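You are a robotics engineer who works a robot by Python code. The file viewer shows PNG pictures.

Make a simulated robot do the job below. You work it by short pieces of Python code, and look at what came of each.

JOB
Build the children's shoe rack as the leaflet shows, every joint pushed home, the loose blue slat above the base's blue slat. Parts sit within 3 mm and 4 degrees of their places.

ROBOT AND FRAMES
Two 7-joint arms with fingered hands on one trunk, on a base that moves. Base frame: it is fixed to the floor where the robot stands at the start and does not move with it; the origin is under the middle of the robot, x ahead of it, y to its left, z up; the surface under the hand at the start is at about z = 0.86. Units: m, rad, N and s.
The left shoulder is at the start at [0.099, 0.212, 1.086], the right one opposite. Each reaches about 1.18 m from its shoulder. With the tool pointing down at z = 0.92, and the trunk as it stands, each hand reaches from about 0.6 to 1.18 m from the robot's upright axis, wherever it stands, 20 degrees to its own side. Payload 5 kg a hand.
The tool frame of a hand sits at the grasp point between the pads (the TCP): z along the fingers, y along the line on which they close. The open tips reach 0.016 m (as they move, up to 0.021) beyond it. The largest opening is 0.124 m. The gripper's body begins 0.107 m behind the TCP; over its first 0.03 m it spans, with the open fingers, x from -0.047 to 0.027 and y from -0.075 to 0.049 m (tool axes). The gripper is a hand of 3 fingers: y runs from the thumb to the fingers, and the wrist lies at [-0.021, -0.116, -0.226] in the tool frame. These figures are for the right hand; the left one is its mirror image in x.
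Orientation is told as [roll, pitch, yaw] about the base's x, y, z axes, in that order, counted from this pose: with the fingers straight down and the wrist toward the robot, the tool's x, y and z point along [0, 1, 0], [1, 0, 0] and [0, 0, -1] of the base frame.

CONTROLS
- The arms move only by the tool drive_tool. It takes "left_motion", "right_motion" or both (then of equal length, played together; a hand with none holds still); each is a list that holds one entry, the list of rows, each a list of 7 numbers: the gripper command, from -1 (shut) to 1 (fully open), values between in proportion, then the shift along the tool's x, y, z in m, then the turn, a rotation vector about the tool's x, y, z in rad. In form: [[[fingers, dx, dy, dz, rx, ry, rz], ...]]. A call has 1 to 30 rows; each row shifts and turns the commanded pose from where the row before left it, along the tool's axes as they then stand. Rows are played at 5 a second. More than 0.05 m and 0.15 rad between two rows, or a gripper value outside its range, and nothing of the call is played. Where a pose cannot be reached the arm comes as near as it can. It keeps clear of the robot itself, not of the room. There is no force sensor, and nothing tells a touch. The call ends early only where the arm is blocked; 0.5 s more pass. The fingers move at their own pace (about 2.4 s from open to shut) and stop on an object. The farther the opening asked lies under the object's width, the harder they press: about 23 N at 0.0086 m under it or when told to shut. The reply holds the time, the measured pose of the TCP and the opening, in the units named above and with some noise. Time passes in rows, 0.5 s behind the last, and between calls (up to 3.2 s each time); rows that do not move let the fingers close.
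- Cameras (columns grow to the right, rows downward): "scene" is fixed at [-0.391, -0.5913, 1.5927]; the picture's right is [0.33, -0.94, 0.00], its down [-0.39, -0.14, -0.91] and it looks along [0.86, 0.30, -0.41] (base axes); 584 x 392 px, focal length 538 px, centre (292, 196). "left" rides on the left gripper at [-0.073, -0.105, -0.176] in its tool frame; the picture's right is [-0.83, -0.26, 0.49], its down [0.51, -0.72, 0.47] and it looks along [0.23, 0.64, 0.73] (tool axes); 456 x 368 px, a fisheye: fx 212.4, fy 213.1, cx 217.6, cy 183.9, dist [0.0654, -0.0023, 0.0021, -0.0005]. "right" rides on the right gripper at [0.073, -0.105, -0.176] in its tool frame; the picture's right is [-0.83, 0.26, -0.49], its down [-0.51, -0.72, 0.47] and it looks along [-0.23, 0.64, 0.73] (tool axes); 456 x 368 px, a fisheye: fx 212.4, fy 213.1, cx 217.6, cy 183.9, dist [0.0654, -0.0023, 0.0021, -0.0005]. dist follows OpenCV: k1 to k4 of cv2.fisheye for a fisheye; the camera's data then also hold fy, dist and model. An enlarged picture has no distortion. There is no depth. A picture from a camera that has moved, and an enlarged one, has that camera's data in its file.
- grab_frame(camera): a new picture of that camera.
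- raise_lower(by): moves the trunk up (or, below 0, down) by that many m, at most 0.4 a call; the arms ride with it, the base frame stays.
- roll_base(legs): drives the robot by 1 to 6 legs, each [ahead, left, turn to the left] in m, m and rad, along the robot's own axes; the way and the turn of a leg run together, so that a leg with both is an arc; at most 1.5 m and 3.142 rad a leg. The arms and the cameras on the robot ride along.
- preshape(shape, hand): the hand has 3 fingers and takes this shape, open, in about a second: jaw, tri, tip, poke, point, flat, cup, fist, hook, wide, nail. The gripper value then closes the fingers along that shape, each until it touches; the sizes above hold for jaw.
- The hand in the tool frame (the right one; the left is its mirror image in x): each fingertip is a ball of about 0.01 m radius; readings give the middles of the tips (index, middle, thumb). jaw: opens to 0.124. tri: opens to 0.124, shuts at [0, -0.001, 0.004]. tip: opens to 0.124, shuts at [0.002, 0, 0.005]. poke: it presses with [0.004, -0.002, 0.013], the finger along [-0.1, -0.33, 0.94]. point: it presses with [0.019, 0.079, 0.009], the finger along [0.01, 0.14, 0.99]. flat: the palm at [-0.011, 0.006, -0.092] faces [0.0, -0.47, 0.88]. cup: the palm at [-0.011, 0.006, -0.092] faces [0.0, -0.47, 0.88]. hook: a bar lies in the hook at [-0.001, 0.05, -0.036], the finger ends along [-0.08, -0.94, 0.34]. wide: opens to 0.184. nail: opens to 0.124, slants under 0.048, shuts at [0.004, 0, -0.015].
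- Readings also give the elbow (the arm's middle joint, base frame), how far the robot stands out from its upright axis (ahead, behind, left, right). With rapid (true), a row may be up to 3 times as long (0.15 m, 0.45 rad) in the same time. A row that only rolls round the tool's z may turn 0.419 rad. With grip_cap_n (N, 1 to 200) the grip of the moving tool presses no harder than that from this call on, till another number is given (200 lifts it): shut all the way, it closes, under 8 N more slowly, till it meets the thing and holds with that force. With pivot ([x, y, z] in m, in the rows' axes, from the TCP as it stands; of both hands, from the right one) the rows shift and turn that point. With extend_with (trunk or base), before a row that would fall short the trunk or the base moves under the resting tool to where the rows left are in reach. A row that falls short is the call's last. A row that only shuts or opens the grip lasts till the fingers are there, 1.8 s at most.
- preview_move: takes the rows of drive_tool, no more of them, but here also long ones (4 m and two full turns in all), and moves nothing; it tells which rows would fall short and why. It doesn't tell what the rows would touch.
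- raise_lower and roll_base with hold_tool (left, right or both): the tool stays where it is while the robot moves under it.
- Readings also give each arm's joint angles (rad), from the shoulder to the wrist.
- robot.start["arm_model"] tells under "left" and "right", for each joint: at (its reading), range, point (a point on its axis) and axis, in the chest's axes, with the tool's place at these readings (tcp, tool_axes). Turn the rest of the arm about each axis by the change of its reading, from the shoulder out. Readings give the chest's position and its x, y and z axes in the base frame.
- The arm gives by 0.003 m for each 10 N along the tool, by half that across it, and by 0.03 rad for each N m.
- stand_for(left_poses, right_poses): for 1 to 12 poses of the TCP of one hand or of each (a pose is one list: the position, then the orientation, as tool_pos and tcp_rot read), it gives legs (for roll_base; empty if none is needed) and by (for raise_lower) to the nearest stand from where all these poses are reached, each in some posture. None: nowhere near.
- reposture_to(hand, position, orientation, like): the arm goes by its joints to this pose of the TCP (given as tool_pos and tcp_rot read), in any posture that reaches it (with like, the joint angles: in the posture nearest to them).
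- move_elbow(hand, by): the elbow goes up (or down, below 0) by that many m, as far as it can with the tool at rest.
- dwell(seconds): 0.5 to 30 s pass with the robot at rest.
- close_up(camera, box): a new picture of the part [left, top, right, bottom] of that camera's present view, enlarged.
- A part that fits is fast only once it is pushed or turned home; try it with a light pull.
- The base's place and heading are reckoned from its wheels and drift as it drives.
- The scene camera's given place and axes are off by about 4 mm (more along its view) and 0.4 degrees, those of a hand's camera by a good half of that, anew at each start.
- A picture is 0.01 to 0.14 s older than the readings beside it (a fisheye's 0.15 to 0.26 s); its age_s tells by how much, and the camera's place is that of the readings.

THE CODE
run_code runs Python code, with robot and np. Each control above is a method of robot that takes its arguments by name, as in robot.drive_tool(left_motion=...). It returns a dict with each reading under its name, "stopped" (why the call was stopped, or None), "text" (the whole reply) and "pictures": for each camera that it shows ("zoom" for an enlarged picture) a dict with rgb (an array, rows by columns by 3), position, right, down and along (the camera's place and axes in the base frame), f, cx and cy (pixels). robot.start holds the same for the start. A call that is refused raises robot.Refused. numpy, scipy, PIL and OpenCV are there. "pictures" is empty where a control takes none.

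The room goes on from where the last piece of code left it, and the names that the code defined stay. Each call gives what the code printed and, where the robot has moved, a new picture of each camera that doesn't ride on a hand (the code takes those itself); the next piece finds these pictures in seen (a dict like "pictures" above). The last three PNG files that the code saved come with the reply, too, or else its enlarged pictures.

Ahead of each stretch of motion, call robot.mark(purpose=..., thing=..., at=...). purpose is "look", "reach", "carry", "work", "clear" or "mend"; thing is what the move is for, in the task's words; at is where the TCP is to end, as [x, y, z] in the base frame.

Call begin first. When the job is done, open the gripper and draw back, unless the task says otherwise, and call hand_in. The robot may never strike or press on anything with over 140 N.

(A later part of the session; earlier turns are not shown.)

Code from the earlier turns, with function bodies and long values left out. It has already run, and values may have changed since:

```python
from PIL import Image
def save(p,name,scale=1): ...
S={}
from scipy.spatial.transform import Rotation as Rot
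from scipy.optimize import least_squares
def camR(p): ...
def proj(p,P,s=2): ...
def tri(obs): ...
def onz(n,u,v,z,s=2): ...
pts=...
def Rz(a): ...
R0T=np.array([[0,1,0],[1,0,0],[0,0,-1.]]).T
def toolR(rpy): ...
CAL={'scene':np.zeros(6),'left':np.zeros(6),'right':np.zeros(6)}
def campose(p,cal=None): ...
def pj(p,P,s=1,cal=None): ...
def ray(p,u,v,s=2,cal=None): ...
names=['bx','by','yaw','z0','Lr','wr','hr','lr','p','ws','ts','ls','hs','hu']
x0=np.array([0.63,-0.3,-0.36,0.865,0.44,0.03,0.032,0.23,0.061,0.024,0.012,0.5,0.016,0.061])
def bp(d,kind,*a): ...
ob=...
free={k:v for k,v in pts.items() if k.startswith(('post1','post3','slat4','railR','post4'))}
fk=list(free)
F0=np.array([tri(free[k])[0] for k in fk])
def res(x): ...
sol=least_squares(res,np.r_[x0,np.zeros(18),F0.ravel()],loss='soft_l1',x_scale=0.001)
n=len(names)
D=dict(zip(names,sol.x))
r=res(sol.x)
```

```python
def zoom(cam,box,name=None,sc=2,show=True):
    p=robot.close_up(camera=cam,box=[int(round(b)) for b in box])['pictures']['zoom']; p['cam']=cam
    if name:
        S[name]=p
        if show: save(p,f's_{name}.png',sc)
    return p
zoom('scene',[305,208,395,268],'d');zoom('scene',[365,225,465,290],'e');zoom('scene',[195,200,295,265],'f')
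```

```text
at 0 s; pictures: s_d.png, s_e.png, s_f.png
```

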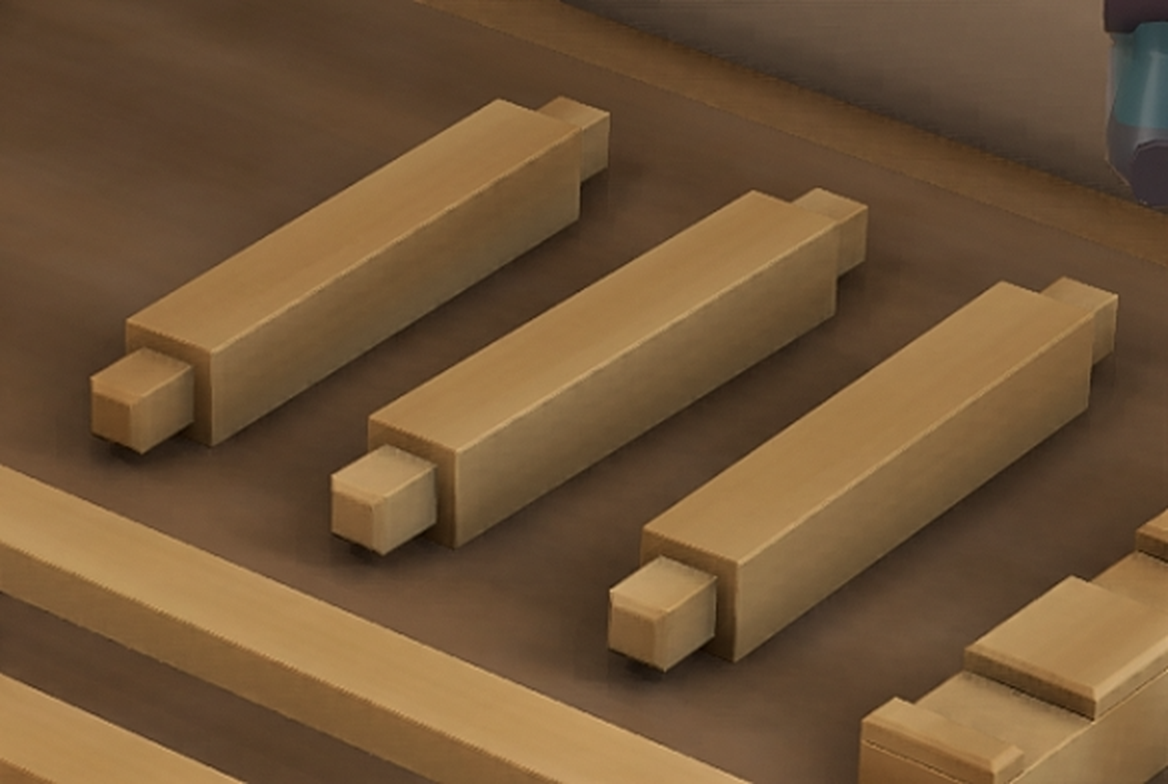

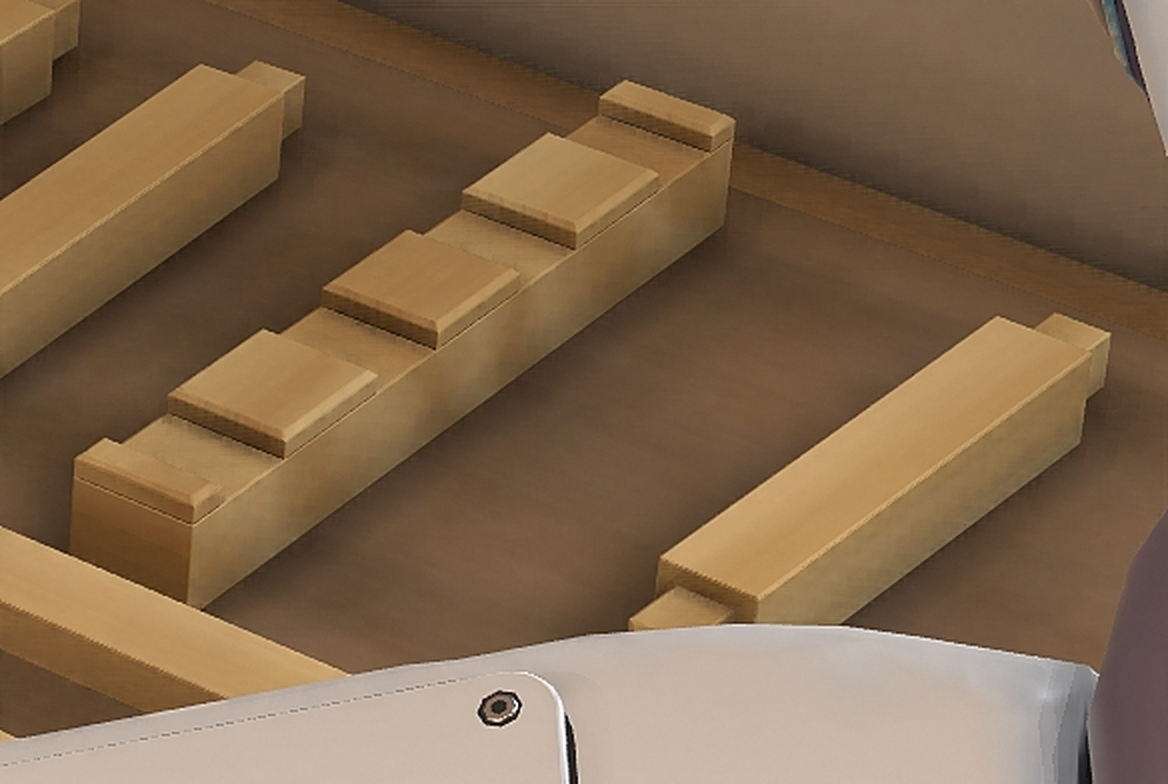

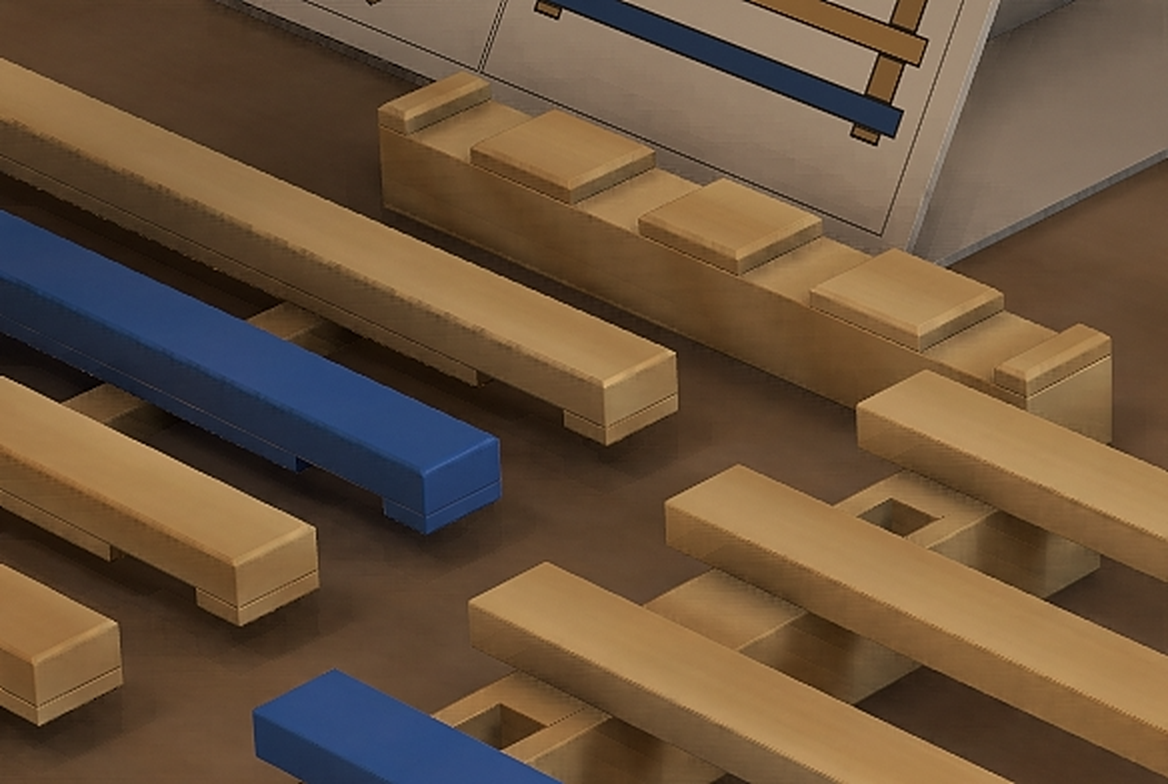

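```python
from scipy.ndimage import map_coordinates, gaussian_filter
from PIL import ImageDraw
def T(R=np.eye(3),t=(0,0,0)):
    M=np.eye(4); M[:3,:3]=R; M[:3,3]=t; return M
def ap(M,P): return np.asarray(P)@M[:3,:3].T+M[:3,3]
inv=np.linalg.inv
z0=D['z0']
for nm,u,v,z in [('e',188,607,z0),('e',724,223,z0),('e',70,552,z0),('f',385,207,z0),('f',1112,444,z0),('d',212,446,z0),('d',578,218,z0),('d',455,548,z0),('d',834,314,z0),('d',735,661,z0),('d',1088,407,z0),('e',1080,440,z0)]:
    print(nm,u,v,onz(nm,u,v,z))
def height(nm,bot,top,z=None):
    P=onz(nm,*bot,z or z0); o,d=ray(S[nm],*top); t=((P-o)[:2]@d[:2])/(d[:2]@d[:2]); return (o+t*d)[2]-P[2]
print(height('e',(188,607),(193,523)),height('e',(188,607),(195,497)),height('d',(212,446),(212,352)))
for q in [(609,444),(566,421),(477,386),(678,408)]: print('slat4',onz('f',*q,0.8843))
print(height('f',(609,444),(606,385),0.8843),height('f',(609,444),(607,428),0.8843))
for q in [(803,612),(859,586),(89,238),(137,218),(936,544),(990,522),(219,191),(267,172),(1063,486),(1112,463),(340,146),(388,129),(459,105),(503,88)]: print('a',q,onz('a',*q,0.9007))
for q in [(74,477),(193,523),(224,497),(286,458),(377,392),(438,348),(519,289),(577,249),(657,192),(713,153),(734,137)]: print('railR',q,onz('e',*q,z0+0.024))
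for q in [(381,123),(407,136),(471,163),(572,204),(641,235),(739,276),(811,306),(920,350),(996,385),(1028,399),(1112,357)]: print('railL',q,onz('f',*q,z0+0.024))
for q in [(91,378),(138,398),(193,365),(147,347),(610,112),(565,96)]: print('ten',q,onz('d',*q,z0+0.0185))
```

```text
e 188 607 [ 0.7505 -0.4114  0.8742]
e 724 223 [ 0.9583 -0.4976  0.8742]
e 70 552 [ 0.7637 -0.3832  0.8742]
f 385 207 [0.9247 0.0919 0.8742]
f 1112 444 [ 0.8659 -0.1306  0.8742]
d 212 446 [ 0.8662 -0.2221  0.8742]
d 578 218 [ 0.9962 -0.2692  0.8742]
d 455 548 [ 0.8412 -0.2823  0.8742]
d 834 314 [ 0.9696 -0.334   0.8742]
d 735 661 [ 0.8158 -0.3473  0.8742]
d 1088 407 [ 0.9456 -0.3946  0.8742]
e 1080 440 [ 0.884  -0.5838  0.8742]
0.020650367091742505 0.027000247135421818 0.022621362728535432
slat4 [ 0.8085 -0.0242  0.8843]
slat4 [ 0.8157 -0.0098  0.8843]
slat4 [0.8249 0.018  0.8843]
slat4 [ 0.8307 -0.0324  0.8843]
0.01583280857269509 0.004322326983006497
a (803, 612) [0.6472 0.0391 0.9007]
a (859, 586) [0.6684 0.03   0.9007]
a (89, 238) [0.8093 0.4423 0.9007]
a (137, 218) [0.8311 0.4362 0.9007]
a (936, 544) [0.7022 0.0189 0.9007]
a (990, 522) [0.7219 0.0086 0.9007]
a (219, 191) [0.8635 0.4212 0.9007]
a (267, 172) [0.8855 0.4141 0.9007]
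a (1063, 486) [ 0.7533 -0.0037  0.9007]
a (1112, 463) [ 0.7742 -0.0125  0.9007]
a (340, 146) [0.9174 0.4014 0.9007]
a (388, 129) [0.9388 0.3928 0.9007]
a (459, 105) [0.9701 0.3791 0.9007]
a (503, 88) [0.9918 0.3716 0.9007]
railR (74, 477) [ 0.7549 -0.3846  0.8982]
railR (193, 523) [ 0.745  -0.412   0.8982]
railR (224, 497) [ 0.7575 -0.4161  0.8982]
railR (286, 458) [ 0.7776 -0.4255  0.8982]
railR (377, 392) [ 0.8116 -0.4391  0.8982]
railR (438, 348) [ 0.835  -0.4485  0.8982]
railR (519, 289) [ 0.8673 -0.4613  0.8982]
railR (577, 249) [ 0.89   -0.4709  0.8982]
railR (657, 192) [ 0.9232 -0.4844  0.8982]
railR (713, 153) [ 0.9467 -0.4941  0.8982]
railR (734, 137) [ 0.9563 -0.4978  0.8982]
railL (381, 123) [0.9251 0.0919 0.8982]
railL (407, 136) [0.9203 0.0821 0.8982]
railL (471, 163) [0.9113 0.0597 0.8982]
railL (572, 204) [0.8982 0.0255 0.8982]
railL (641, 235) [0.8879 0.002  0.8982]
railL (739, 276) [ 0.8751 -0.0299  0.8982]
railL (811, 306) [ 0.866  -0.0527  0.8982]
railL (920, 350) [ 0.8533 -0.0863  0.8982]
railL (996, 385) [ 0.8426 -0.1099  0.8982]
railL (1028, 399) [ 0.8385 -0.1196  0.8982]
railL (1112, 357) [ 0.8652 -0.131   0.8982]
ten (91, 378) [ 0.8538 -0.1988  0.8927]
ten (138, 398) [ 0.8487 -0.2108  0.8927]
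ten (193, 365) [ 0.8666 -0.2174  0.8927]
ten (147, 347) [ 0.8711 -0.2058  0.8927]
ten (610, 112) [ 1.0147 -0.2712  0.8927]
ten (565, 96) [ 1.0194 -0.2595  0.8927]
at 0 s; pictures: none, as the robot has not moved
```

```python
D.update(dict(a=0.0227,Lp=0.138,t=0.0138,tl=0.020,ch=0.0015, lr2=0.228,wr2=0.0294,h2=0.023,hb=0.006,nw=0.0238, ws2=0.023,t2=0.0115,t3=0.0045,ls2=0.436,sn=0.031))
def box_edges(lo,hi,skip=()):
    E=[]
    for ax in range(3):
        o=[i for i in range(3) if i!=ax]
        for s0 in (0,1):
            for s1 in (0,1):
                P=np.zeros(3); P[o[0]]=(lo,hi)[s0][o[0]]; P[o[1]]=(lo,hi)[s1][o[1]]
                if any((o[0],s0)==k or (o[1],s1)==k for k in skip): continue
                A=P.copy();B=P.copy();A[ax]=lo[ax];B[ax]=hi[ax];E.append((A,B))
    return E
def geom(kind,d):
    Bx=[];E=[]
    def add(lo,hi,skip=(),edges=True):
        Bx.append((lo,hi)); 
        if edges: E.extend(box_edges(lo,hi,skip))
    if kind=='base':
        for s in (-1,1):
            add((-d['lr']/2,s*d['Lr']/2-d['wr']/2,0),(d['lr']/2,s*d['Lr']/2+d['wr']/2,d['hr']))
            for f in (-1,1):
                h=d['hs']/2; c=np.array([f*d['hu'],s*d['Lr']/2,d['hr']]); q=[c+[a*h,b*h,0] for a,b in [(-1,-1),(1,-1),(1,1),(-1,1)]]
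                E.extend([(q[i],q[(i+1)%4]) for i in range(4)])
        for i in range(4):
            u=(i-1.5)*d['p']; add((u-d['ws']/2,-d['ls']/2,d['hr']),(u+d['ws']/2,d['ls']/2,d['hr']+d['ts']))
    if kind=='post':
        a=d['a']/2;L=d['Lp']/2;t=d['t']/2;l=d['tl']-d['ch']
        add((-a,-a,-L),(a,a,L)); add((-t,-t,L),(t,t,L+l),skip=[(2,0),(2,1)]); add((-t,-t,-L-l),(t,t,-L),skip=[(2,0),(2,1)])
        t2=t-d['ch']
        for s in (-1,1):
            q=[np.array([i*t2,j*t2,s*(L+d['tl'])]) for i,j in [(-1,-1),(1,-1),(1,1),(-1,1)]]
            E.extend([(q[i],q[(i+1)%4]) for i in range(4)])
    if kind=='rail':
        l=d['lr2']/2;w=d['wr2']/2;h=d['h2']
        add((-l,-w,0),(l,w,h))
        us=[-l]+[(i-1.5)*d['p']+s*d['nw']/2 for i in range(4) for s in (-1,1)]+[l]
        for i in range(5):
            add((us[2*i],-w,h),(us[2*i+1],w,h+d['hb']-0.001),edges=False)
            for u in ([us[2*i]] if i>0 else [])+([us[2*i+1]] if i<4 else []):
                E.append((np.array([u,-w,h]),np.array([u,w,h])))
            c=d['ch']; q=[np.array([u,v,h+d['hb']]) for u,v in [(us[2*i]+c,-w+c),(us[2*i+1]-c,-w+c),(us[2*i+1]-c,w-c),(us[2*i]+c,w-c)]]
            E.extend([(q[j],q[(j+1)%4]) for j in range(4)])
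    if kind=='slat':
        w=d['ws2']/2;l=d['ls2']/2
        add((-w,-l,0),(w,l,d['t2']),skip=[(2,0)])
        n0=d['Lr']/2-d['sn']/2;n1=d['Lr']/2+d['sn']/2
        for y0,y1 in [(-l,-n1),(-n0,n0),(n1,l)]: add((-w,y0,-d['t3']),(w,y1,0),skip=[(2,1)])
        for s in (-1,1):
            for x in (-w,w): E.append((np.array([x,s*n0,0]),np.array([x,s*n1,0])))
    return np.array(Bx,float),np.array(E,float)
z0=0.873
OBJ={'base':['base',T(Rz(D['yaw']),[D['bx'],D['by'],D['z0']])]}
Rlie=np.array([[0,0,1],[0,1,0],[-1,0,0.]])  # local z along base x
def side_pose(A,B,off):
    A=np.array(A);B=np.array(B); dd=(B-A)/np.linalg.norm(B-A); nl=np.array([-dd[1],dd[0]]); return (A+B)/2+nl*off,np.arctan2(dd[1],dd[0])
for nm,A,B in [('p1',(0.8662,-0.2221),(0.9962,-0.2692)),('p2',(0.8412,-0.2823),(0.9696,-0.334)),('p3',(0.8158,-0.3473),(0.9456,-0.3946)),('p4',(0.7555,-0.5264),(0.884,-0.5838))]:
    c,y=side_pose(A,B,0.0114); OBJ[nm]=['post',T(Rz(y)@Rlie,[*c,D['z0']+0.0114])]
c,y=side_pose((0.7465,-0.4118),(0.9573,-0.498),0.0147); OBJ['rR']=['rail',T(Rz(y),[*c,D['z0']])]
c,y=side_pose((0.8385,-0.1196),(0.9251,0.0919),-0.0147); OBJ['rL']=['rail',T(Rz(y),[*c,D['z0']])]
for nm,A,B in [('s1',(0.6472,0.0391),(0.8093,0.4423)),('s2',(0.7022,0.0189),(0.8635,0.4212)),('sB',(0.7533,-0.0037),(0.9174,0.4014)),('s4',(0.8079,-0.0242),(0.9701,0.3791))]:
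    c,y=side_pose(A,B,-0.0115); OBJ[nm]=['slat',T(Rz(y-np.pi/2),[*c,0.889])]
def visible(o,P,obj,d,gs):
    vis=np.ones(len(P),bool)
    for nm,(k,M) in obj.items():
        Mi=inv(M); ol=ap(Mi,o); Pl=ap(Mi,P); dv=Pl-ol; dv[np.abs(dv)<1e-12]=1e-12
        for lo,hi in gs[k][0]:
            t0=(lo+0.0002-ol)/dv;t1=(hi-0.0002-ol)/dv
            tn=np.minimum(t0,t1).max(1);tf=np.maximum(t0,t1).min(1)
            vis&=~((tn<tf)&(tn<1)&(tf>0))
    return vis
def samples(p,obj,names_,d,step=0.004):
    gs={k:geom(k,d) for k in set(v[0] for v in obj.values())}; o,R=campose(p); H,W=p['rgb'].shape[:2]; out=[]
    for nm in names_:
        k,M=obj[nm]; E=gs[k][1]; ei=[];tt=[]
        for i,(A,B) in enumerate(E):
            L=np.linalg.norm(B-A); n=max(1,int(L/(step*(2.5 if L>0.1 else 1)))); ei+= [i]*n; tt+=list((np.arange(n)+.5)/n*.9+.05)
        ei=np.array(ei);tt=np.array(tt); P=ap(M,E[ei,0]+(E[ei,1]-E[ei,0])*tt[:,None])
        uv=pj(p,P); ok=(((P-o)@R[2])>0.02)&(uv[:,0]>6)&(uv[:,0]<W-6)&(uv[:,1]>6)&(uv[:,1]<H-6)
        if ok.any():
            ok[ok]=visible(o,P[ok],obj,d,gs)
            if ok.any(): out.append((nm,ei[ok],tt[ok]))
    return out,gs
def overlay(p,name,obj=None,names_=None,sc=2,extra=None,d=None,box=None):
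    obj=obj or OBJ; d=d or D
    im=Image.fromarray(p['rgb'].astype(np.uint8)); im=im.resize((im.width*sc,im.height*sc),Image.LANCZOS); dr=ImageDraw.Draw(im)
    sm,gs=samples(p,obj,names_ or list(obj),d,step=0.0012)
    for nm,ei,tt in sm:
        k,M=obj[nm];E=gs[k][1]; uv=pj(p,ap(M,E[ei,0]+(E[ei,1]-E[ei,0])*tt[:,None]),sc)
        for u,v in uv: dr.ellipse([u-.6,v-.6,u+.6,v+.6],fill=(0,255,0) if k=='base' else (255,0,0) if k!='rail' else (0,255,255))
    if extra is not None:
        for u,v in pj(p,extra,sc): dr.ellipse([u-3,v-3,u+3,v+3],outline=(255,255,0))
    if box: im=im.crop(box)
    if name: im.save(name)
    return im
overlay(S['c'],'o1.png');overlay(S['b'],'o2.png');overlay(S['ra'],'o3.png')
```

```text
at 0 s; pictures: o1.png, o2.png, o3.png
```

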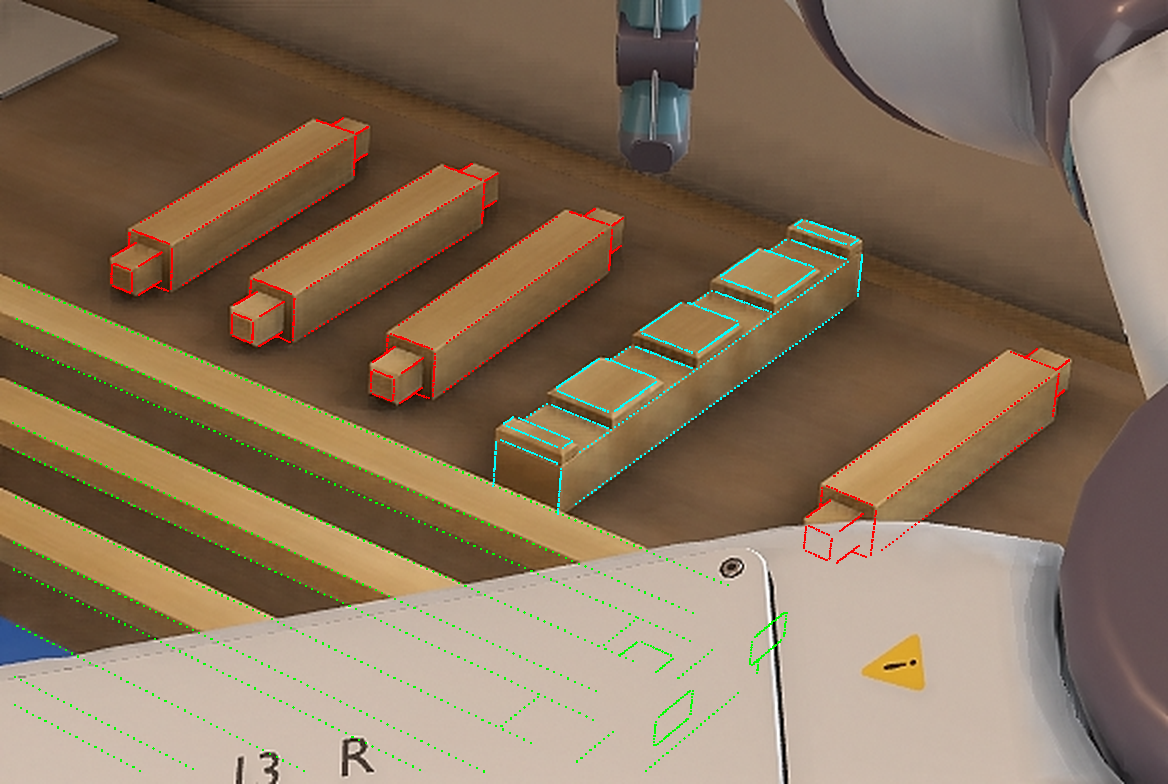

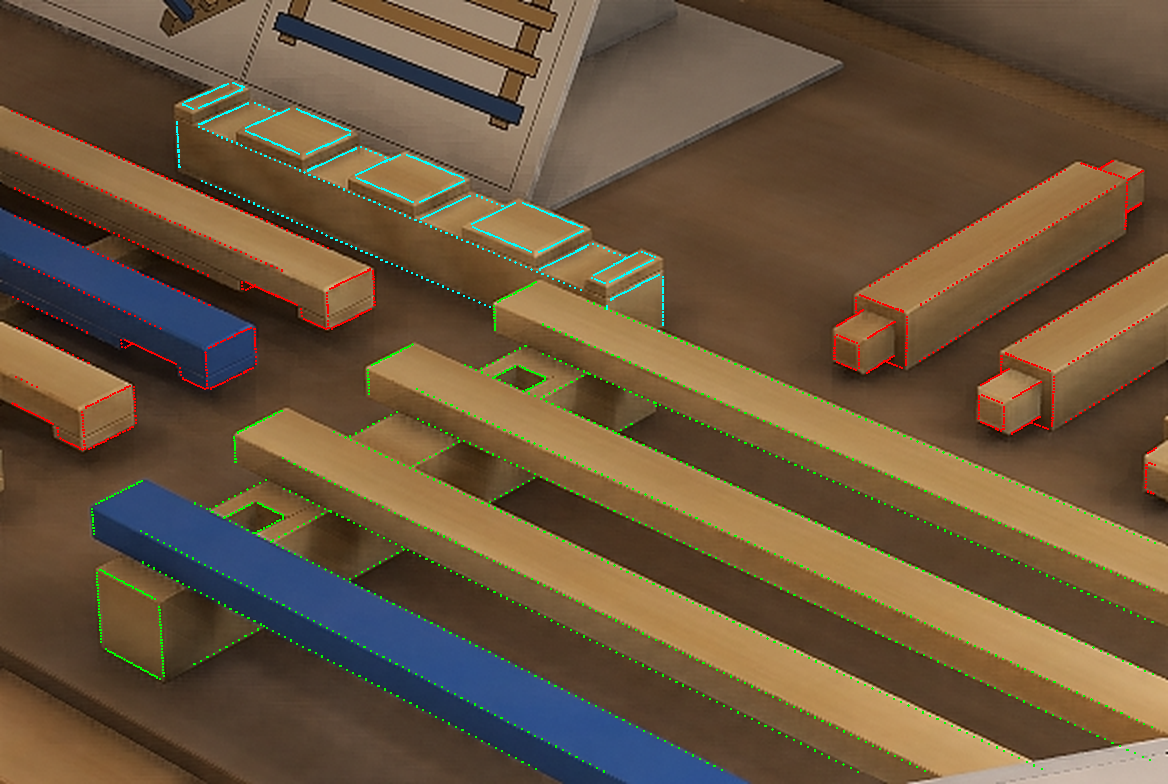

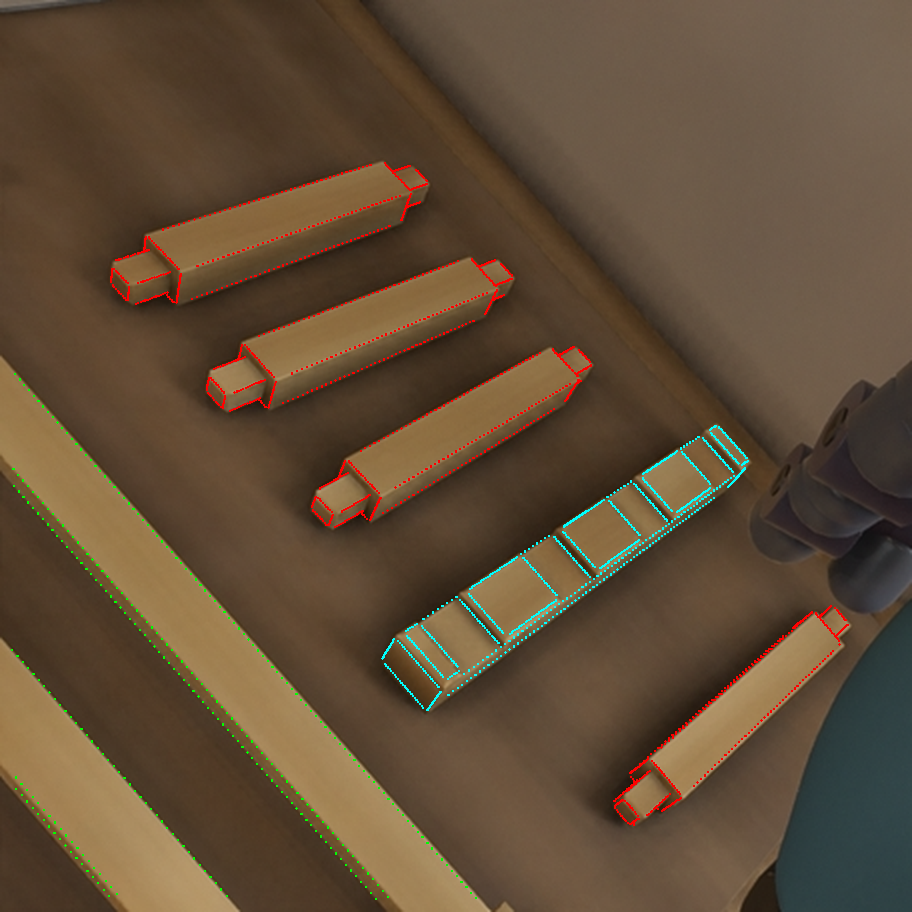

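```python
def prep(p):
    if '_g' not in p:
        a=p['rgb'].astype(np.float32); p['_g']=np.stack([gaussian_filter(a[...,i],0.7) for i in range(3)],-1)
    return p['_g']
def woody(c):
    r,g,b=c[...,0],c[...,1],c[...,2]
    w=(r>45)&(g/(r+1e-6)>0.62)&(g/(r+1e-6)<0.9)&(b/(r+1e-6)<0.60)
    bl=(b>1.6*r)&(b>1.3*g)
    return w|bl
def find_edges(p,obj,names_,d,Wmm=1.5,step=0.004,thr=2.0):
    g=prep(p); sm,gs=samples(p,obj,names_,d,step); o,R=campose(p); out=[]
    for nm,ei,tt in sm:
        k,M=obj[nm];E=gs[k][1]; dv=E[ei,1]-E[ei,0]; Pl=E[ei,0]+dv*tt[:,None]; P=ap(M,Pl)
        du=dv/np.linalg.norm(dv,axis=1)[:,None]
        uv=pj(p,P); tv=pj(p,ap(M,Pl+du*0.001))-uv; tl=np.linalg.norm(tv,axis=1); tv/=tl[:,None]+1e-9; nv=np.c_[-tv[:,1],tv[:,0]]
        view=P-o; view/=np.linalg.norm(view,axis=1)[:,None]; n3=np.cross(view,du@M[:3,:3].T); sn=np.linalg.norm(n3,axis=1); n3/=sn[:,None]+1e-9
        ppm=np.abs(((pj(p,P+n3*0.001)-uv)*nv).sum(1))   # px per mm across the edge
        Wp=np.maximum(Wmm*ppm,1.5); ss=np.linspace(-1,1,33); s=Wp[:,None]*ss
        prof=0
        def samp(off,al):
            x=uv[:,0,None]+nv[:,0,None]*off+tv[:,0,None]*al[:,None]-0.5; y=uv[:,1,None]+nv[:,1,None]*off+tv[:,1,None]*al[:,None]-0.5
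            return np.stack([map_coordinates(g[...,c],[y,x],order=1,mode='nearest') for c in range(3)],-1)
        for al in (-1,-.5,0,.5,1):
            a_=al*np.minimum(tl*1.2,4); prof=prof+(samp(s+.6,a_)-samp(s-.6,a_))/5
        mag=np.linalg.norm(prof,axis=-1)/1.2
        pk=(mag[:,1:-1]>=mag[:,:-2])&(mag[:,1:-1]>=mag[:,2:])
        sc=np.where(pk,mag[:,1:-1]*np.exp(-0.5*(ss[1:-1]/0.8)**2),0); j=sc.argmax(1)+1; ii=np.arange(len(j))
        m0,m1,m2=mag[ii,j-1],mag[ii,j],mag[ii,j+1]; dj=np.clip(0.5*(m0-m2)/(m0-2*m1+m2-1e-9),-1,1)
        off=Wp*(ss[j]+dj/16)
        c1=samp((off+2.5)[:,None],0*tl)[:,0];c2=samp((off-2.5)[:,None],0*tl)[:,0]
        def robotish(c): return (c[:,2]/(c[:,0]+1e-6)>0.80)&~((c[:,2]>1.6*c[:,0])&(c[:,2]>1.3*c[:,1]))
        ok=(sc.max(1)>thr)&(woody(c1)|woody(c2))&(sn>0.2)
        if not p.get('anybg'): ok&=~robotish(c1)&~robotish(c2)
        if 'mask' in p: ok&=p['mask'][np.clip(uv[:,1].astype(int),0,g.shape[0]-1),np.clip(uv[:,0].astype(int),0,g.shape[1]-1)]
        if ok.sum(): 
            sig=np.hypot(0.15*ppm,0.3)*np.sqrt(1+(8/np.maximum(m1,1))**2)
            out.append(dict(p=p,nm=nm,ei=ei[ok],tt=tt[ok],q=(uv+nv*off[:,None])[ok],n=nv[ok],sig=sig[ok],ppm=ppm[ok]))
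    return out
def dpose(M,x):  # x: shift and turn about the object's origin, base axes
    return T(Rot.from_rotvec(x[3:]).as_matrix()@M[:3,:3],M[:3,3]+x[:3])
def edge_res(meas,obj,d,cal,gs=None):
    gs=gs or {k:geom(k,d) for k in set(obj[m['nm']][0] for m in meas)}; r=[]
    for m in meas:
        k,M=obj[m['nm']];E=gs[k][1];ei=m['ei']
        uv=pj(m['p'],ap(M,E[ei,0]+(E[ei,1]-E[ei,0])*m['tt'][:,None]),cal=cal)
        r.append(((uv-m['q'])*m['n']).sum(1)/m['sig'])
    return np.concatenate(r)
def gn(f,x,iters=4,nprior=0,c=1.5):
    for it in range(iters):
        r=f(x); J=np.stack([(f(x+1e-6*e)-r)/1e-6 for e in np.eye(len(x))],1)
        for k in range(4):
            rr=r+(J@dx if k else 0); w=1/(1+(rr/c)**2)
            if nprior: w[-nprior:]=1
            H=J.T@(J*w[:,None]); dx=-np.linalg.solve(H+1e-3*np.eye(len(x)),J.T@(w*r))
        x=x+dx
    return x,f(x),np.linalg.inv(H+1e-3*np.eye(len(x)))
# more tiles
for n,b in dict(g=[95,190,190,255],h=[165,215,260,280],i=[210,235,305,300],j=[265,235,360,300]).items(): zoom('scene',b,n,show=False)
for n,b in dict(rd=[98,100,160,160],re=[125,130,195,200],rf=[140,148,225,215],rg=[188,185,245,240],rh=[140,240,190,295],ri=[75,300,140,355],rj=[20,105,75,150],rk=[0,130,50,175],rl=[60,150,150,260]).items(): zoom('right',b,n,show=False)
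for n,b in dict(ld=[270,128,375,175],le=[300,160,370,265],lf=[200,180,290,275],lg=[370,140,425,200],lh=[385,195,440,255],li=[360,75,420,135]).items(): zoom('left',b,n,show=False)
START=[n for n in S]; print(START,[ (n,int(S[n]['f'])) for n in S])
dk=['Lr','wr','hr','lr','p','ws','ts','ls','hs','hu','a','Lp','t','tl','lr2','wr2','h2','hb','nw','ws2','t2','t3','ls2','sn','z0']
onames=list(OBJ)
def startfit(Wmm):
    global D,CAL,OBJ
    meas=sum([find_edges(S[n],OBJ,onames,D,Wmm) for n in START],[])
    def unpack(x):
        d=dict(D); 
        for i,k in enumerate(dk): d[k]=D[k]+x[i]
        i=len(dk); cal={c:CAL[c]+x[i+6*j:i+6*j+6] for j,c in enumerate(['scene','left','right'])}; i+=18; obj={}
        for nm in onames:
            k,M=OBJ[nm]; M=dpose(M,np.array([x[i],x[i+1],0,0,0,x[i+2]])); i+=3
            M[2,3]= d['z0']+(d['a']/2 if k=='post' else 0) if k!='slat' else M[2,3]+x[-1]
            obj[nm]=[k,M]
        return d,cal,obj
    def f(x):
        d,cal,obj=unpack(x)
        pr=np.concatenate([cal[c]/(sg*np.array([.003,.003,.005,.005,.005,.005])) for c,sg in [('scene',1),('left',.55),('right',.55)]])
        return np.r_[edge_res(meas,obj,d,cal),pr*3]
    x,r,C=gn(f,np.zeros(len(dk)+18+3*len(onames)+1),2,18)
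    D,CAL,OBJ=unpack(x); print(len(r),np.median(np.abs(r)))
import time; t=time.time()
for W in (2,1.3,1.0): startfit(W)
print(time.time()-t); print({k:round(D[k]*1000,2) for k in dk}); print(CAL)
for nm,(k,M) in OBJ.items(): print(nm,M[:3,3],np.degrees(np.arctan2(*(M[[1,0],2] if k=='post' else M[[1,0],0]))).round(2))
```

```text
['a', 'b', 'c', 'ra', 'rb', 'rc', 'la', 'lb', 'lc', 'd', 'e', 'f', 'g', 'h', 'i', 'j', 'rd', 're', 'rf', 'rg', 'rh', 'ri', 'rj', 'rk', 'rl', 'ld', 'le', 'lf', 'lg', 'lh', 'li'] [('a', 2096), ('b', 2096), ('c', 1747), ('ra', 523), ('rb', 434), ('rc', 367), ('la', 232), ('lb', 398), ('lc', 402), ('d', 3494), ('e', 3144), ('f', 3144), ('g', 3247), ('h', 3247), ('i', 3247), ('j', 3247), ('rd', 1237), ('re', 1261), ('rf', 1092), ('rg', 1658), ('rh', 1440), ('ri', 824), ('rj', 880), ('rk', 854), ('rl', 725), ('ld', 710), ('le', 765), ('lf', 941), ('lg', 887), ('lh', 723), ('li', 714)]
12001 0.6604643779594799
11887 0.6068976053106462
11774 0.5912865004899995
28.67930793762207
{'Lr': np.float64(377.31), 'wr': np.float64(29.63), 'hr': np.float64(29.32), 'lr': np.float64(228.46), 'p': np.float64(60.83), 'ws': np.float64(23.24), 'ts': np.float64(11.47), 'ls': np.float64(436.65), 'hs': np.float64(14.67), 'hu': np.float64(60.59), 'a': np.float64(23.15), 'Lp': np.float64(138.7), 't': np.float64(13.65), 'tl': np.float64(19.8), 'lr2': np.float64(228.52), 'wr2': np.float64(29.82), 'h2': np.float64(23.21), 'hb': np.float64(6.17), 'nw': np.float64(24.35), 'ws2': np.float64(23.66), 't2': np.float64(11.06), 't3': np.float64(4.61), 'ls2': np.float64(437.08), 'sn': np.float64(30.5), 'z0': np.float64(873.99)}
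{'scene': array([-0.0026, -0.0028, -0.0017,  0.0044, -0.0063,  0.0015]), 'left': array([ 0.0001, -0.0001, -0.0023,  0.0013, -0.0009,  0.0022]), 'right': array([-0.0002,  0.0005,  0.0043, -0.0032, -0.0052, -0.0012])}
base [ 0.6374 -0.266   0.874 ] -22.07
p1 [ 0.9338 -0.2343  0.8856] -20.12
p2 [ 0.9084 -0.2968  0.8856] -22.1
p3 [ 0.883  -0.3594  0.8856] -20.13
p4 [ 0.8229 -0.544   0.8856] -24.54
rR [ 0.8558 -0.4402  0.874 ] -22.08
rL [ 0.8966 -0.0178  0.874 ] 67.88
s1 [0.7405 0.239  0.8894] -22.11
s2 [0.7938 0.2173 0.8894] -22.1
sB [0.8464 0.1961 0.8894] -22.1
s4 [0.8996 0.1744 0.8894] -22.09
at 0 s; pictures: 036_zoom.png, 037_zoom.png, 038_zoom.png
```

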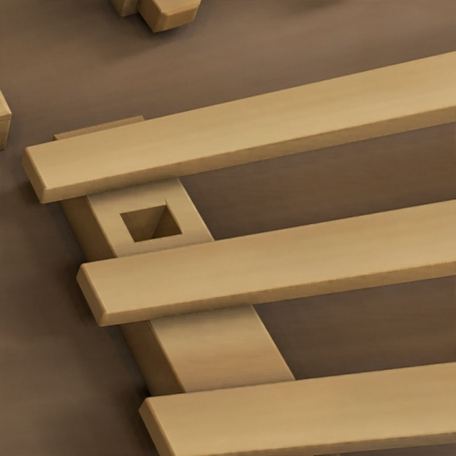

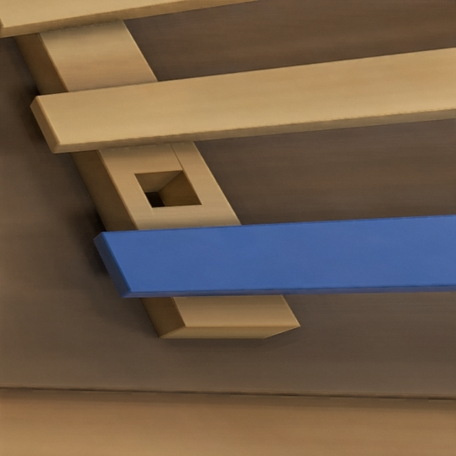

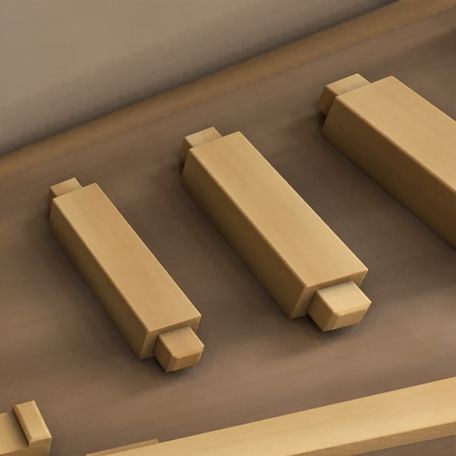

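```python
AM=robot.start['arm_model']
ST=robot.start
def chestT(st): 
    A=np.array(st['chest axes'],float).T; U_,_,Vt=np.linalg.svd(A); return T(U_@Vt,st['chest position'])
def fk(hand,q,Tc,pts=False):
    m=AM[hand]; M=np.eye(4); out=[]
    for i in range(7):
        a=np.array(m['axis'][i]);a=a/np.linalg.norm(a);p=np.array(m['point'][i]); out.append(ap(Tc@M,p))
        R=Rot.from_rotvec(a*(q[i]-m['at'][i])).as_matrix(); M=M@T(R,p-R@p)
    A=np.array(m['tool_axes']).T; U_,_,Vt=np.linalg.svd(A)
    M=Tc@M@T(U_@Vt,m['tcp'])
    return (M,np.array(out)) if pts else M
def ik(hand,M,q0,Tc,w=0.02):
    rg=np.array(AM[hand]['range'])
    def f(q):
        F=fk(hand,q,Tc); return np.r_[(F[:3,3]-M[:3,3])*10,Rot.from_matrix(F[:3,:3]@M[:3,:3].T).as_rotvec()*3,w*(q-q0)]
    s=least_squares(f,np.clip(q0,rg[:,0]+1e-3,rg[:,1]-1e-3),bounds=(rg[:,0],rg[:,1])); return s.x,np.linalg.norm(s.fun[:6])
def poseof(st,h): return T(toolR(st[h+'_tcp_rot']),st[h+'_tool_pos'])
CMD={h:poseof(ST,h) for h in ('left','right')}; GR={'left':1.0,'right':1.0}
print(fk('right',ST['right_joint angles'],chestT(ST)), ST['right_tcp_rot'], ST['right_tool_pos'])
Rb=OBJ['base'][1][:3,:3]; U,V,Z=Rb[:,0].copy(),Rb[:,1].copy(),np.array([0,0,1.])
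def frame(y,z,t):
    z=np.array(z,float);z/=np.linalg.norm(z); y=np.array(y,float); y=y-z*(y@z); y/=np.linalg.norm(y); return T(np.c_[np.cross(y,z),y,z],t)
def rows_from(M0,Ms,gs):
    rows=[];M=M0
    for N,g in zip(Ms,gs):
        d=inv(M)@N; rows.append([float(g),*map(float,d[:3,3]),*map(float,Rot.from_matrix(d[:3,:3]).as_rotvec())]); M=N
    return rows
def hole(lr_,fb): return ap(OBJ['base'][1],[fb*D['p'],lr_*D['Lr']/2,D['hr']])
th=np.radians(12)
def postpick(nm,sgn=1,up=0.045):
    M=OBJ[nm][1]; ax=M[:3,2]; return frame(sgn*np.cross(Z,ax),-np.cos(th)*Z+np.sin(th)*ax,M[:3,3]-ax*up+Z*0.008)
def postplace(lr_,fb,sgn=1,h=0.115): return frame(U,sgn*np.cos(th)*V-np.sin(th)*Z,hole(lr_,fb)+Z*h)
def up(M,h): N=M.copy(); N[2,3]+=h; return N
for hand,sgn,seq in [('right',1,[('p1',1,1),('p2',1,-1),('p3',-1,1),('p4',-1,-1)]),('left',-1,[('p1',1,1),('p2',1,-1)])]:
    q=np.array(ST[hand+'_joint angles']);Ms=[]
    for nm,a,b in seq:
        for M in (postpick(nm,sgn),postplace(a,b,sgn)):
            q,e=ik(hand,M,q,chestT(ST)); F,P=fk(hand,q,chestT(ST),True); print(hand,nm,q.round(2),round(e,3),'elbow',P[3].round(2),'wrist',P[5].round(2)); Ms.append(M)
    r=robot.preview_move(**{hand+'_motion':[rows_from(CMD[hand],Ms[:4],[1]*4)]}); print(r['text'])
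for nm,u,v in [('b',527,200),('b',0,10),('b',843,66)]: P=onz(nm,u,v,D['z0']); print('leaflet',P,P@U,P@V)
for nm,(k,M) in OBJ.items(): print(nm,M[:3,3]@U,M[:3,3]@V)
```

```text
[[-0.0002  1.      0.0016  0.6409]
 [ 1.      0.0002  0.0011 -0.4605]
 [ 0.0011  0.0016 -1.      1.1272]
 [ 0.      0.      0.      1.    ]] [0.0, 0.0, 0.0] [0.6408, -0.4617, 1.1258]
right p1 [-0.57  2.36  1.05  1.45  2.21 -0.75 -0.9 ] 0.001 elbow [ 0.44 -0.52  1.2 ] wrist [ 0.83 -0.32  1.12]
right p1 [-0.36  2.09  0.77  2.2   2.86  0.53  0.36] 0.001 elbow [ 0.33 -0.61  1.21] wrist [ 0.57 -0.28  1.04]
right p2 [-0.4   2.32  0.8   1.51  2.4  -0.68 -1.03] 0.001 elbow [ 0.41 -0.54  1.24] wrist [ 0.8  -0.38  1.12]
right p2 [-0.19  2.16  0.58  2.49  2.86  0.8   0.42] 0.001 elbow [ 0.33 -0.6   1.26] wrist [ 0.46 -0.23  1.04]
right p3 [-0.33  2.23  0.71  1.52  2.49 -0.73 -1.2 ] 0.001 elbow [ 0.37 -0.57  1.24] wrist [ 0.78 -0.44  1.12]
right p3 [-0.82  1.27  1.38  2.06  2.71 -0.36  0.2 ] 0.001 elbow [-0.01 -0.68  1.07] wrist [ 0.43 -0.63  1.04]
right p4 [-0.71  1.87  1.34  1.45  2.12 -1.07 -1.17] 0.0 elbow [ 0.27 -0.66  1.12] wrist [ 0.71 -0.62  1.12]
right p4 [-0.98  1.02  1.48  2.32  2.86 -0.32  0.04] 0.0 elbow [-0.12 -0.64  1.09] wrist [ 0.32 -0.58  1.04]
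every row is in reach
right fingertips at the last pose, as now bent (base frame): [[0.72, -0.089, 1.027], [0.719, -0.093, 1.002], [0.586, -0.039, 1.018]]
left p1 [ 1.94 -0.08 -0.8   0.86  1.35 -1.51 -1.22] 0.001 elbow [0.56 0.15 0.99] wrist [ 0.91 -0.1   1.12]
left p1 [ 1.3  -0.11 -0.05  1.74  1.14 -1.49  0.76] 0.0 elbow [0.42 0.16 0.74] wrist [0.74 0.14 1.04]
left p2 [ 1.87 -0.26 -0.56  0.82  1.06 -1.6  -1.25] 0.001 elbow [0.54 0.07 0.97] wrist [ 0.89 -0.16  1.12]
left p2 [ 1.18 -0.4   0.22  2.07  0.97 -1.9   0.73] 0.0 elbow [0.36 0.03 0.73] wrist [0.63 0.18 1.04]
every row is in reach
left fingertips at the last pose, as now bent (base frame): [[0.715, -0.101, 1.026], [0.716, -0.097, 1.002], [0.584, -0.044, 1.018]]
leaflet [ 0.9468 -0.0447  0.874 ] 0.894219582465871 0.31437119658989904
leaflet [1.0406 0.2329 0.874 ] 0.8768396807757382 0.6068117568694942
leaflet [ 1.1042 -0.1221  0.874 ] 1.0691860197703194 0.3018049271917459
base 0.690584426941521 -0.006989543449673581
p1 0.9534358147313036 0.13378355473133677
p2 0.9534056106792479 0.0662663061153156
p3 0.9533722761459272 -0.0012721870994141632
p4 0.9669990480688343 -0.1949775649234876
rR 0.9584496967551709 -0.08638571013076159
rL 0.8376275392045324 0.32041684288787126
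s1 0.5964052552856844 0.49976904779197584
s2 0.6539936275659033 0.4996800828575589
sB 0.7106536449830623 0.49974136303192035
s4 0.7681652878114695 0.4996573056357553
at 0 s; pictures: scene
```

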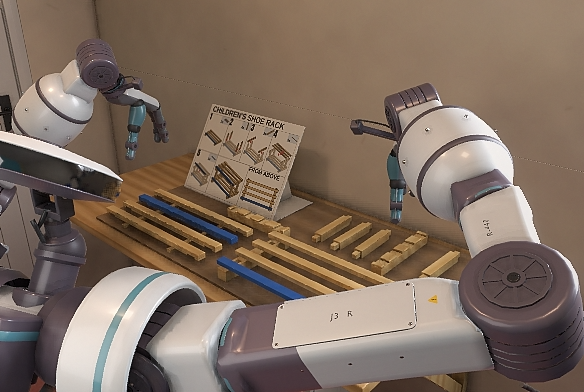

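```python
from scipy.special import comb
def gv(w): return float(np.clip(w/0.062-1,-1,1))
def smooth(s,a,b): x=np.clip((s-a)/(b-a),0,1); return x*x*(3-2*x)*.5+x*.5
def path(M0,M1,via=(),rot=(0,1),v=0.045,w=0.135,ramp=(2.,3.),n=None,Rmid=None):
    C=np.array([M0[:3,3],*via,M1[:3,3]]); k=len(C)-1; s=np.linspace(0,1,400)
    P=sum(comb(k,i)*((1-s)**(k-i)*s**i)[:,None]*C[i] for i in range(k+1))
    rv=Rot.from_matrix(M0[:3,:3].T@M1[:3,:3]).as_rotvec(); a=smooth(s,*rot)
    Rs=Rot.from_matrix(M0[:3,:3])*Rot.from_rotvec(a[:,None]*rv)
    if Rmid is not None: Rs=Rot.from_rotvec((4*a*(1-a))[:,None]*np.array(Rmid))*Rs
    c=np.r_[0,np.cumsum(np.maximum(np.linalg.norm(np.diff(P,axis=0),axis=1)/v,(Rs[:-1].inv()*Rs[1:]).magnitude()/w)+1e-9)]
    def prof(N):
        t=np.arange(N)+.5; return np.minimum(1,np.minimum(t/ramp[0] if ramp[0] else 1,(N-t)/ramp[1] if ramp[1] else 1))*np.ones(N)
    N=1
    while prof(N).sum()<c[-1]: N+=1
    if n: N=max(N,n)
    cc=np.cumsum(prof(N)); si=np.interp(cc/cc[-1]*c[-1],c,np.arange(400)); out=[]
    for x in si:
        i=min(int(x),398);f=x-i; R=Rs[i]*Rot.from_rotvec((Rs[i].inv()*Rs[i+1]).as_rotvec()*f); out.append(T(R.as_matrix(),P[i]*(1-f)+P[i+1]*f))
    return out
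LOG=[]
def report(r,hands=('right',)):
    global ST
    ST=r; LOG.append(r)
    if r['stopped']: print('STOPPED',r['stopped'])
    for h in hands:
        M=poseof(r,h); e=inv(CMD[h])@M
        print(h,'t',r['time_s'],'pos',M[:3,3],'err UVZ mm',(Rb.T@(M[:3,3]-CMD[h][:3,3])*1000).round(1),'rot UVZ',(Rb.T@Rot.from_matrix(M[:3,:3]@CMD[h][:3,:3].T).as_rotvec()).round(4),'w',r[h+'_gripper_width'],'q',r[h+'_joint angles'],'elb',r[h+'_elbow'])
def drive(paths,grips=None,quiet=False,**kw):
    grips=grips or {}; N=max(len(p) for p in paths.values()); rows={}
    for h,Ms in paths.items():
        Ms=list(Ms)+[Ms[-1]]*(N-len(Ms)); g=grips.get(h,GR[h])
        g=[g]*N if np.isscalar(g) else list(g)+[g[-1]]*(N-len(g)); rows[h]=(rows_from(CMD[h],Ms,g),Ms,g)
    for i in range(0,N,30):
        r=robot.drive_tool(**{h+'_motion':[x[0][i:i+30]] for h,x in rows.items()},**kw)
        j=min(i+30,N)-1
        for h,x in rows.items(): CMD[h]=x[1][j]; GR[h]=x[2][j]
        if r['stopped']: print(r['text']); break
    report(r,() if quiet else tuple(paths)); return r
def preview(h,Ms):
    Ms=Ms[::-1][::max(1,int(np.ceil(len(Ms)/30)))][::-1]
    print(h,len(Ms),robot.preview_move(**{h+'_motion':[rows_from(CMD[h],Ms,[GR[h]]*len(Ms))]})['text'].split('\n')[0:3])
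def back(M,d): return M@T(t=[0,0,-d])
def mark(p,t,M): robot.mark(purpose=p,thing=t,at=[round(float(x),4) for x in M[:3,3]])
G1=postpick('p1'); PRE=back(G1,0.06)
Ms=path(CMD['right'],PRE,via=[back(G1,0.2)[:3,3]],rot=(0,0.9))
preview('right',Ms)
mark('reach','post',G1)
r=drive({'right':Ms},{'right':np.linspace(1,gv(0.046),len(Ms)-2)})
print(r['text'])
Rf=robot.grab_frame(camera='right')['pictures']['right'];Rf['cam']='right'; overlay(Rf,'o1.png')
```

```text
right 14 ['every row is in reach', 'right fingertips at the last pose, as now bent (base frame): [[0.897, -0.145, 0.947], [0.92, -0.152, 0.951], [0.855, -0.282, 0.951]]']
right t 3.3 pos [ 0.8797 -0.2143  0.9532] err UVZ mm [-0.2  0.1  0.9] rot UVZ [-0.001   0.0004 -0.0027] w 0.0455 q [-0.469, 2.365, 1.031, 1.475, 2.236, -0.803, -0.853] elb [0.4312, -0.5241, 1.2334]
time_s: 3.3
left_tool_pos: [0.7075, 0.1972, 1.1571]
left_tcp_rot: [0.0, 0.0, 0.0]
left_gripper_width: 0.1238
left_shape: jaw
left_fingertips: [[-0.0096, 0.0708, 0.0041], [0.016, 0.0708, 0.0049], [0.0, -0.0722, 0.0015]]
left_joint angles: [2.098, 0.731, -0.717, 1.957, 1.143, -2.011, 0.894]
left_elbow: [0.4727, 0.5156, 1.078]
right_tool_pos: [0.8797, -0.2143, 0.9532]
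right_tcp_rot: [-0.209, 0.001, 1.217]
right_gripper_width: 0.0455
right_shape: jaw
right_fingertips: [[0.0074, 0.0286, 0.0036], [-0.0152, 0.031, 0.003], [-0.0001, -0.0315, 0.0036]]
right_joint angles: [-0.469, 2.365, 1.031, 1.475, 2.236, -0.803, -0.853]
right_elbow: [0.4312, -0.5241, 1.2334]
right joints allow a turn about the tool's z of: [0.524, -0.873]
trunk travel left (down, up): [-0.275, 0.288]
robot x, y, heading: [0.0015, -0.0014, -0.001]
stands out: [0.927, 0.297, 0.609, 0.619]
chest position: [0.0831, 0.0008, 1.0985]
chest axes: [[0.8073, 0.0, -0.5901], [0.0, 1.0, 0.0], [0.5901, 0.0, 0.8073]]
at 3 s; pictures: scene, o1.png
```

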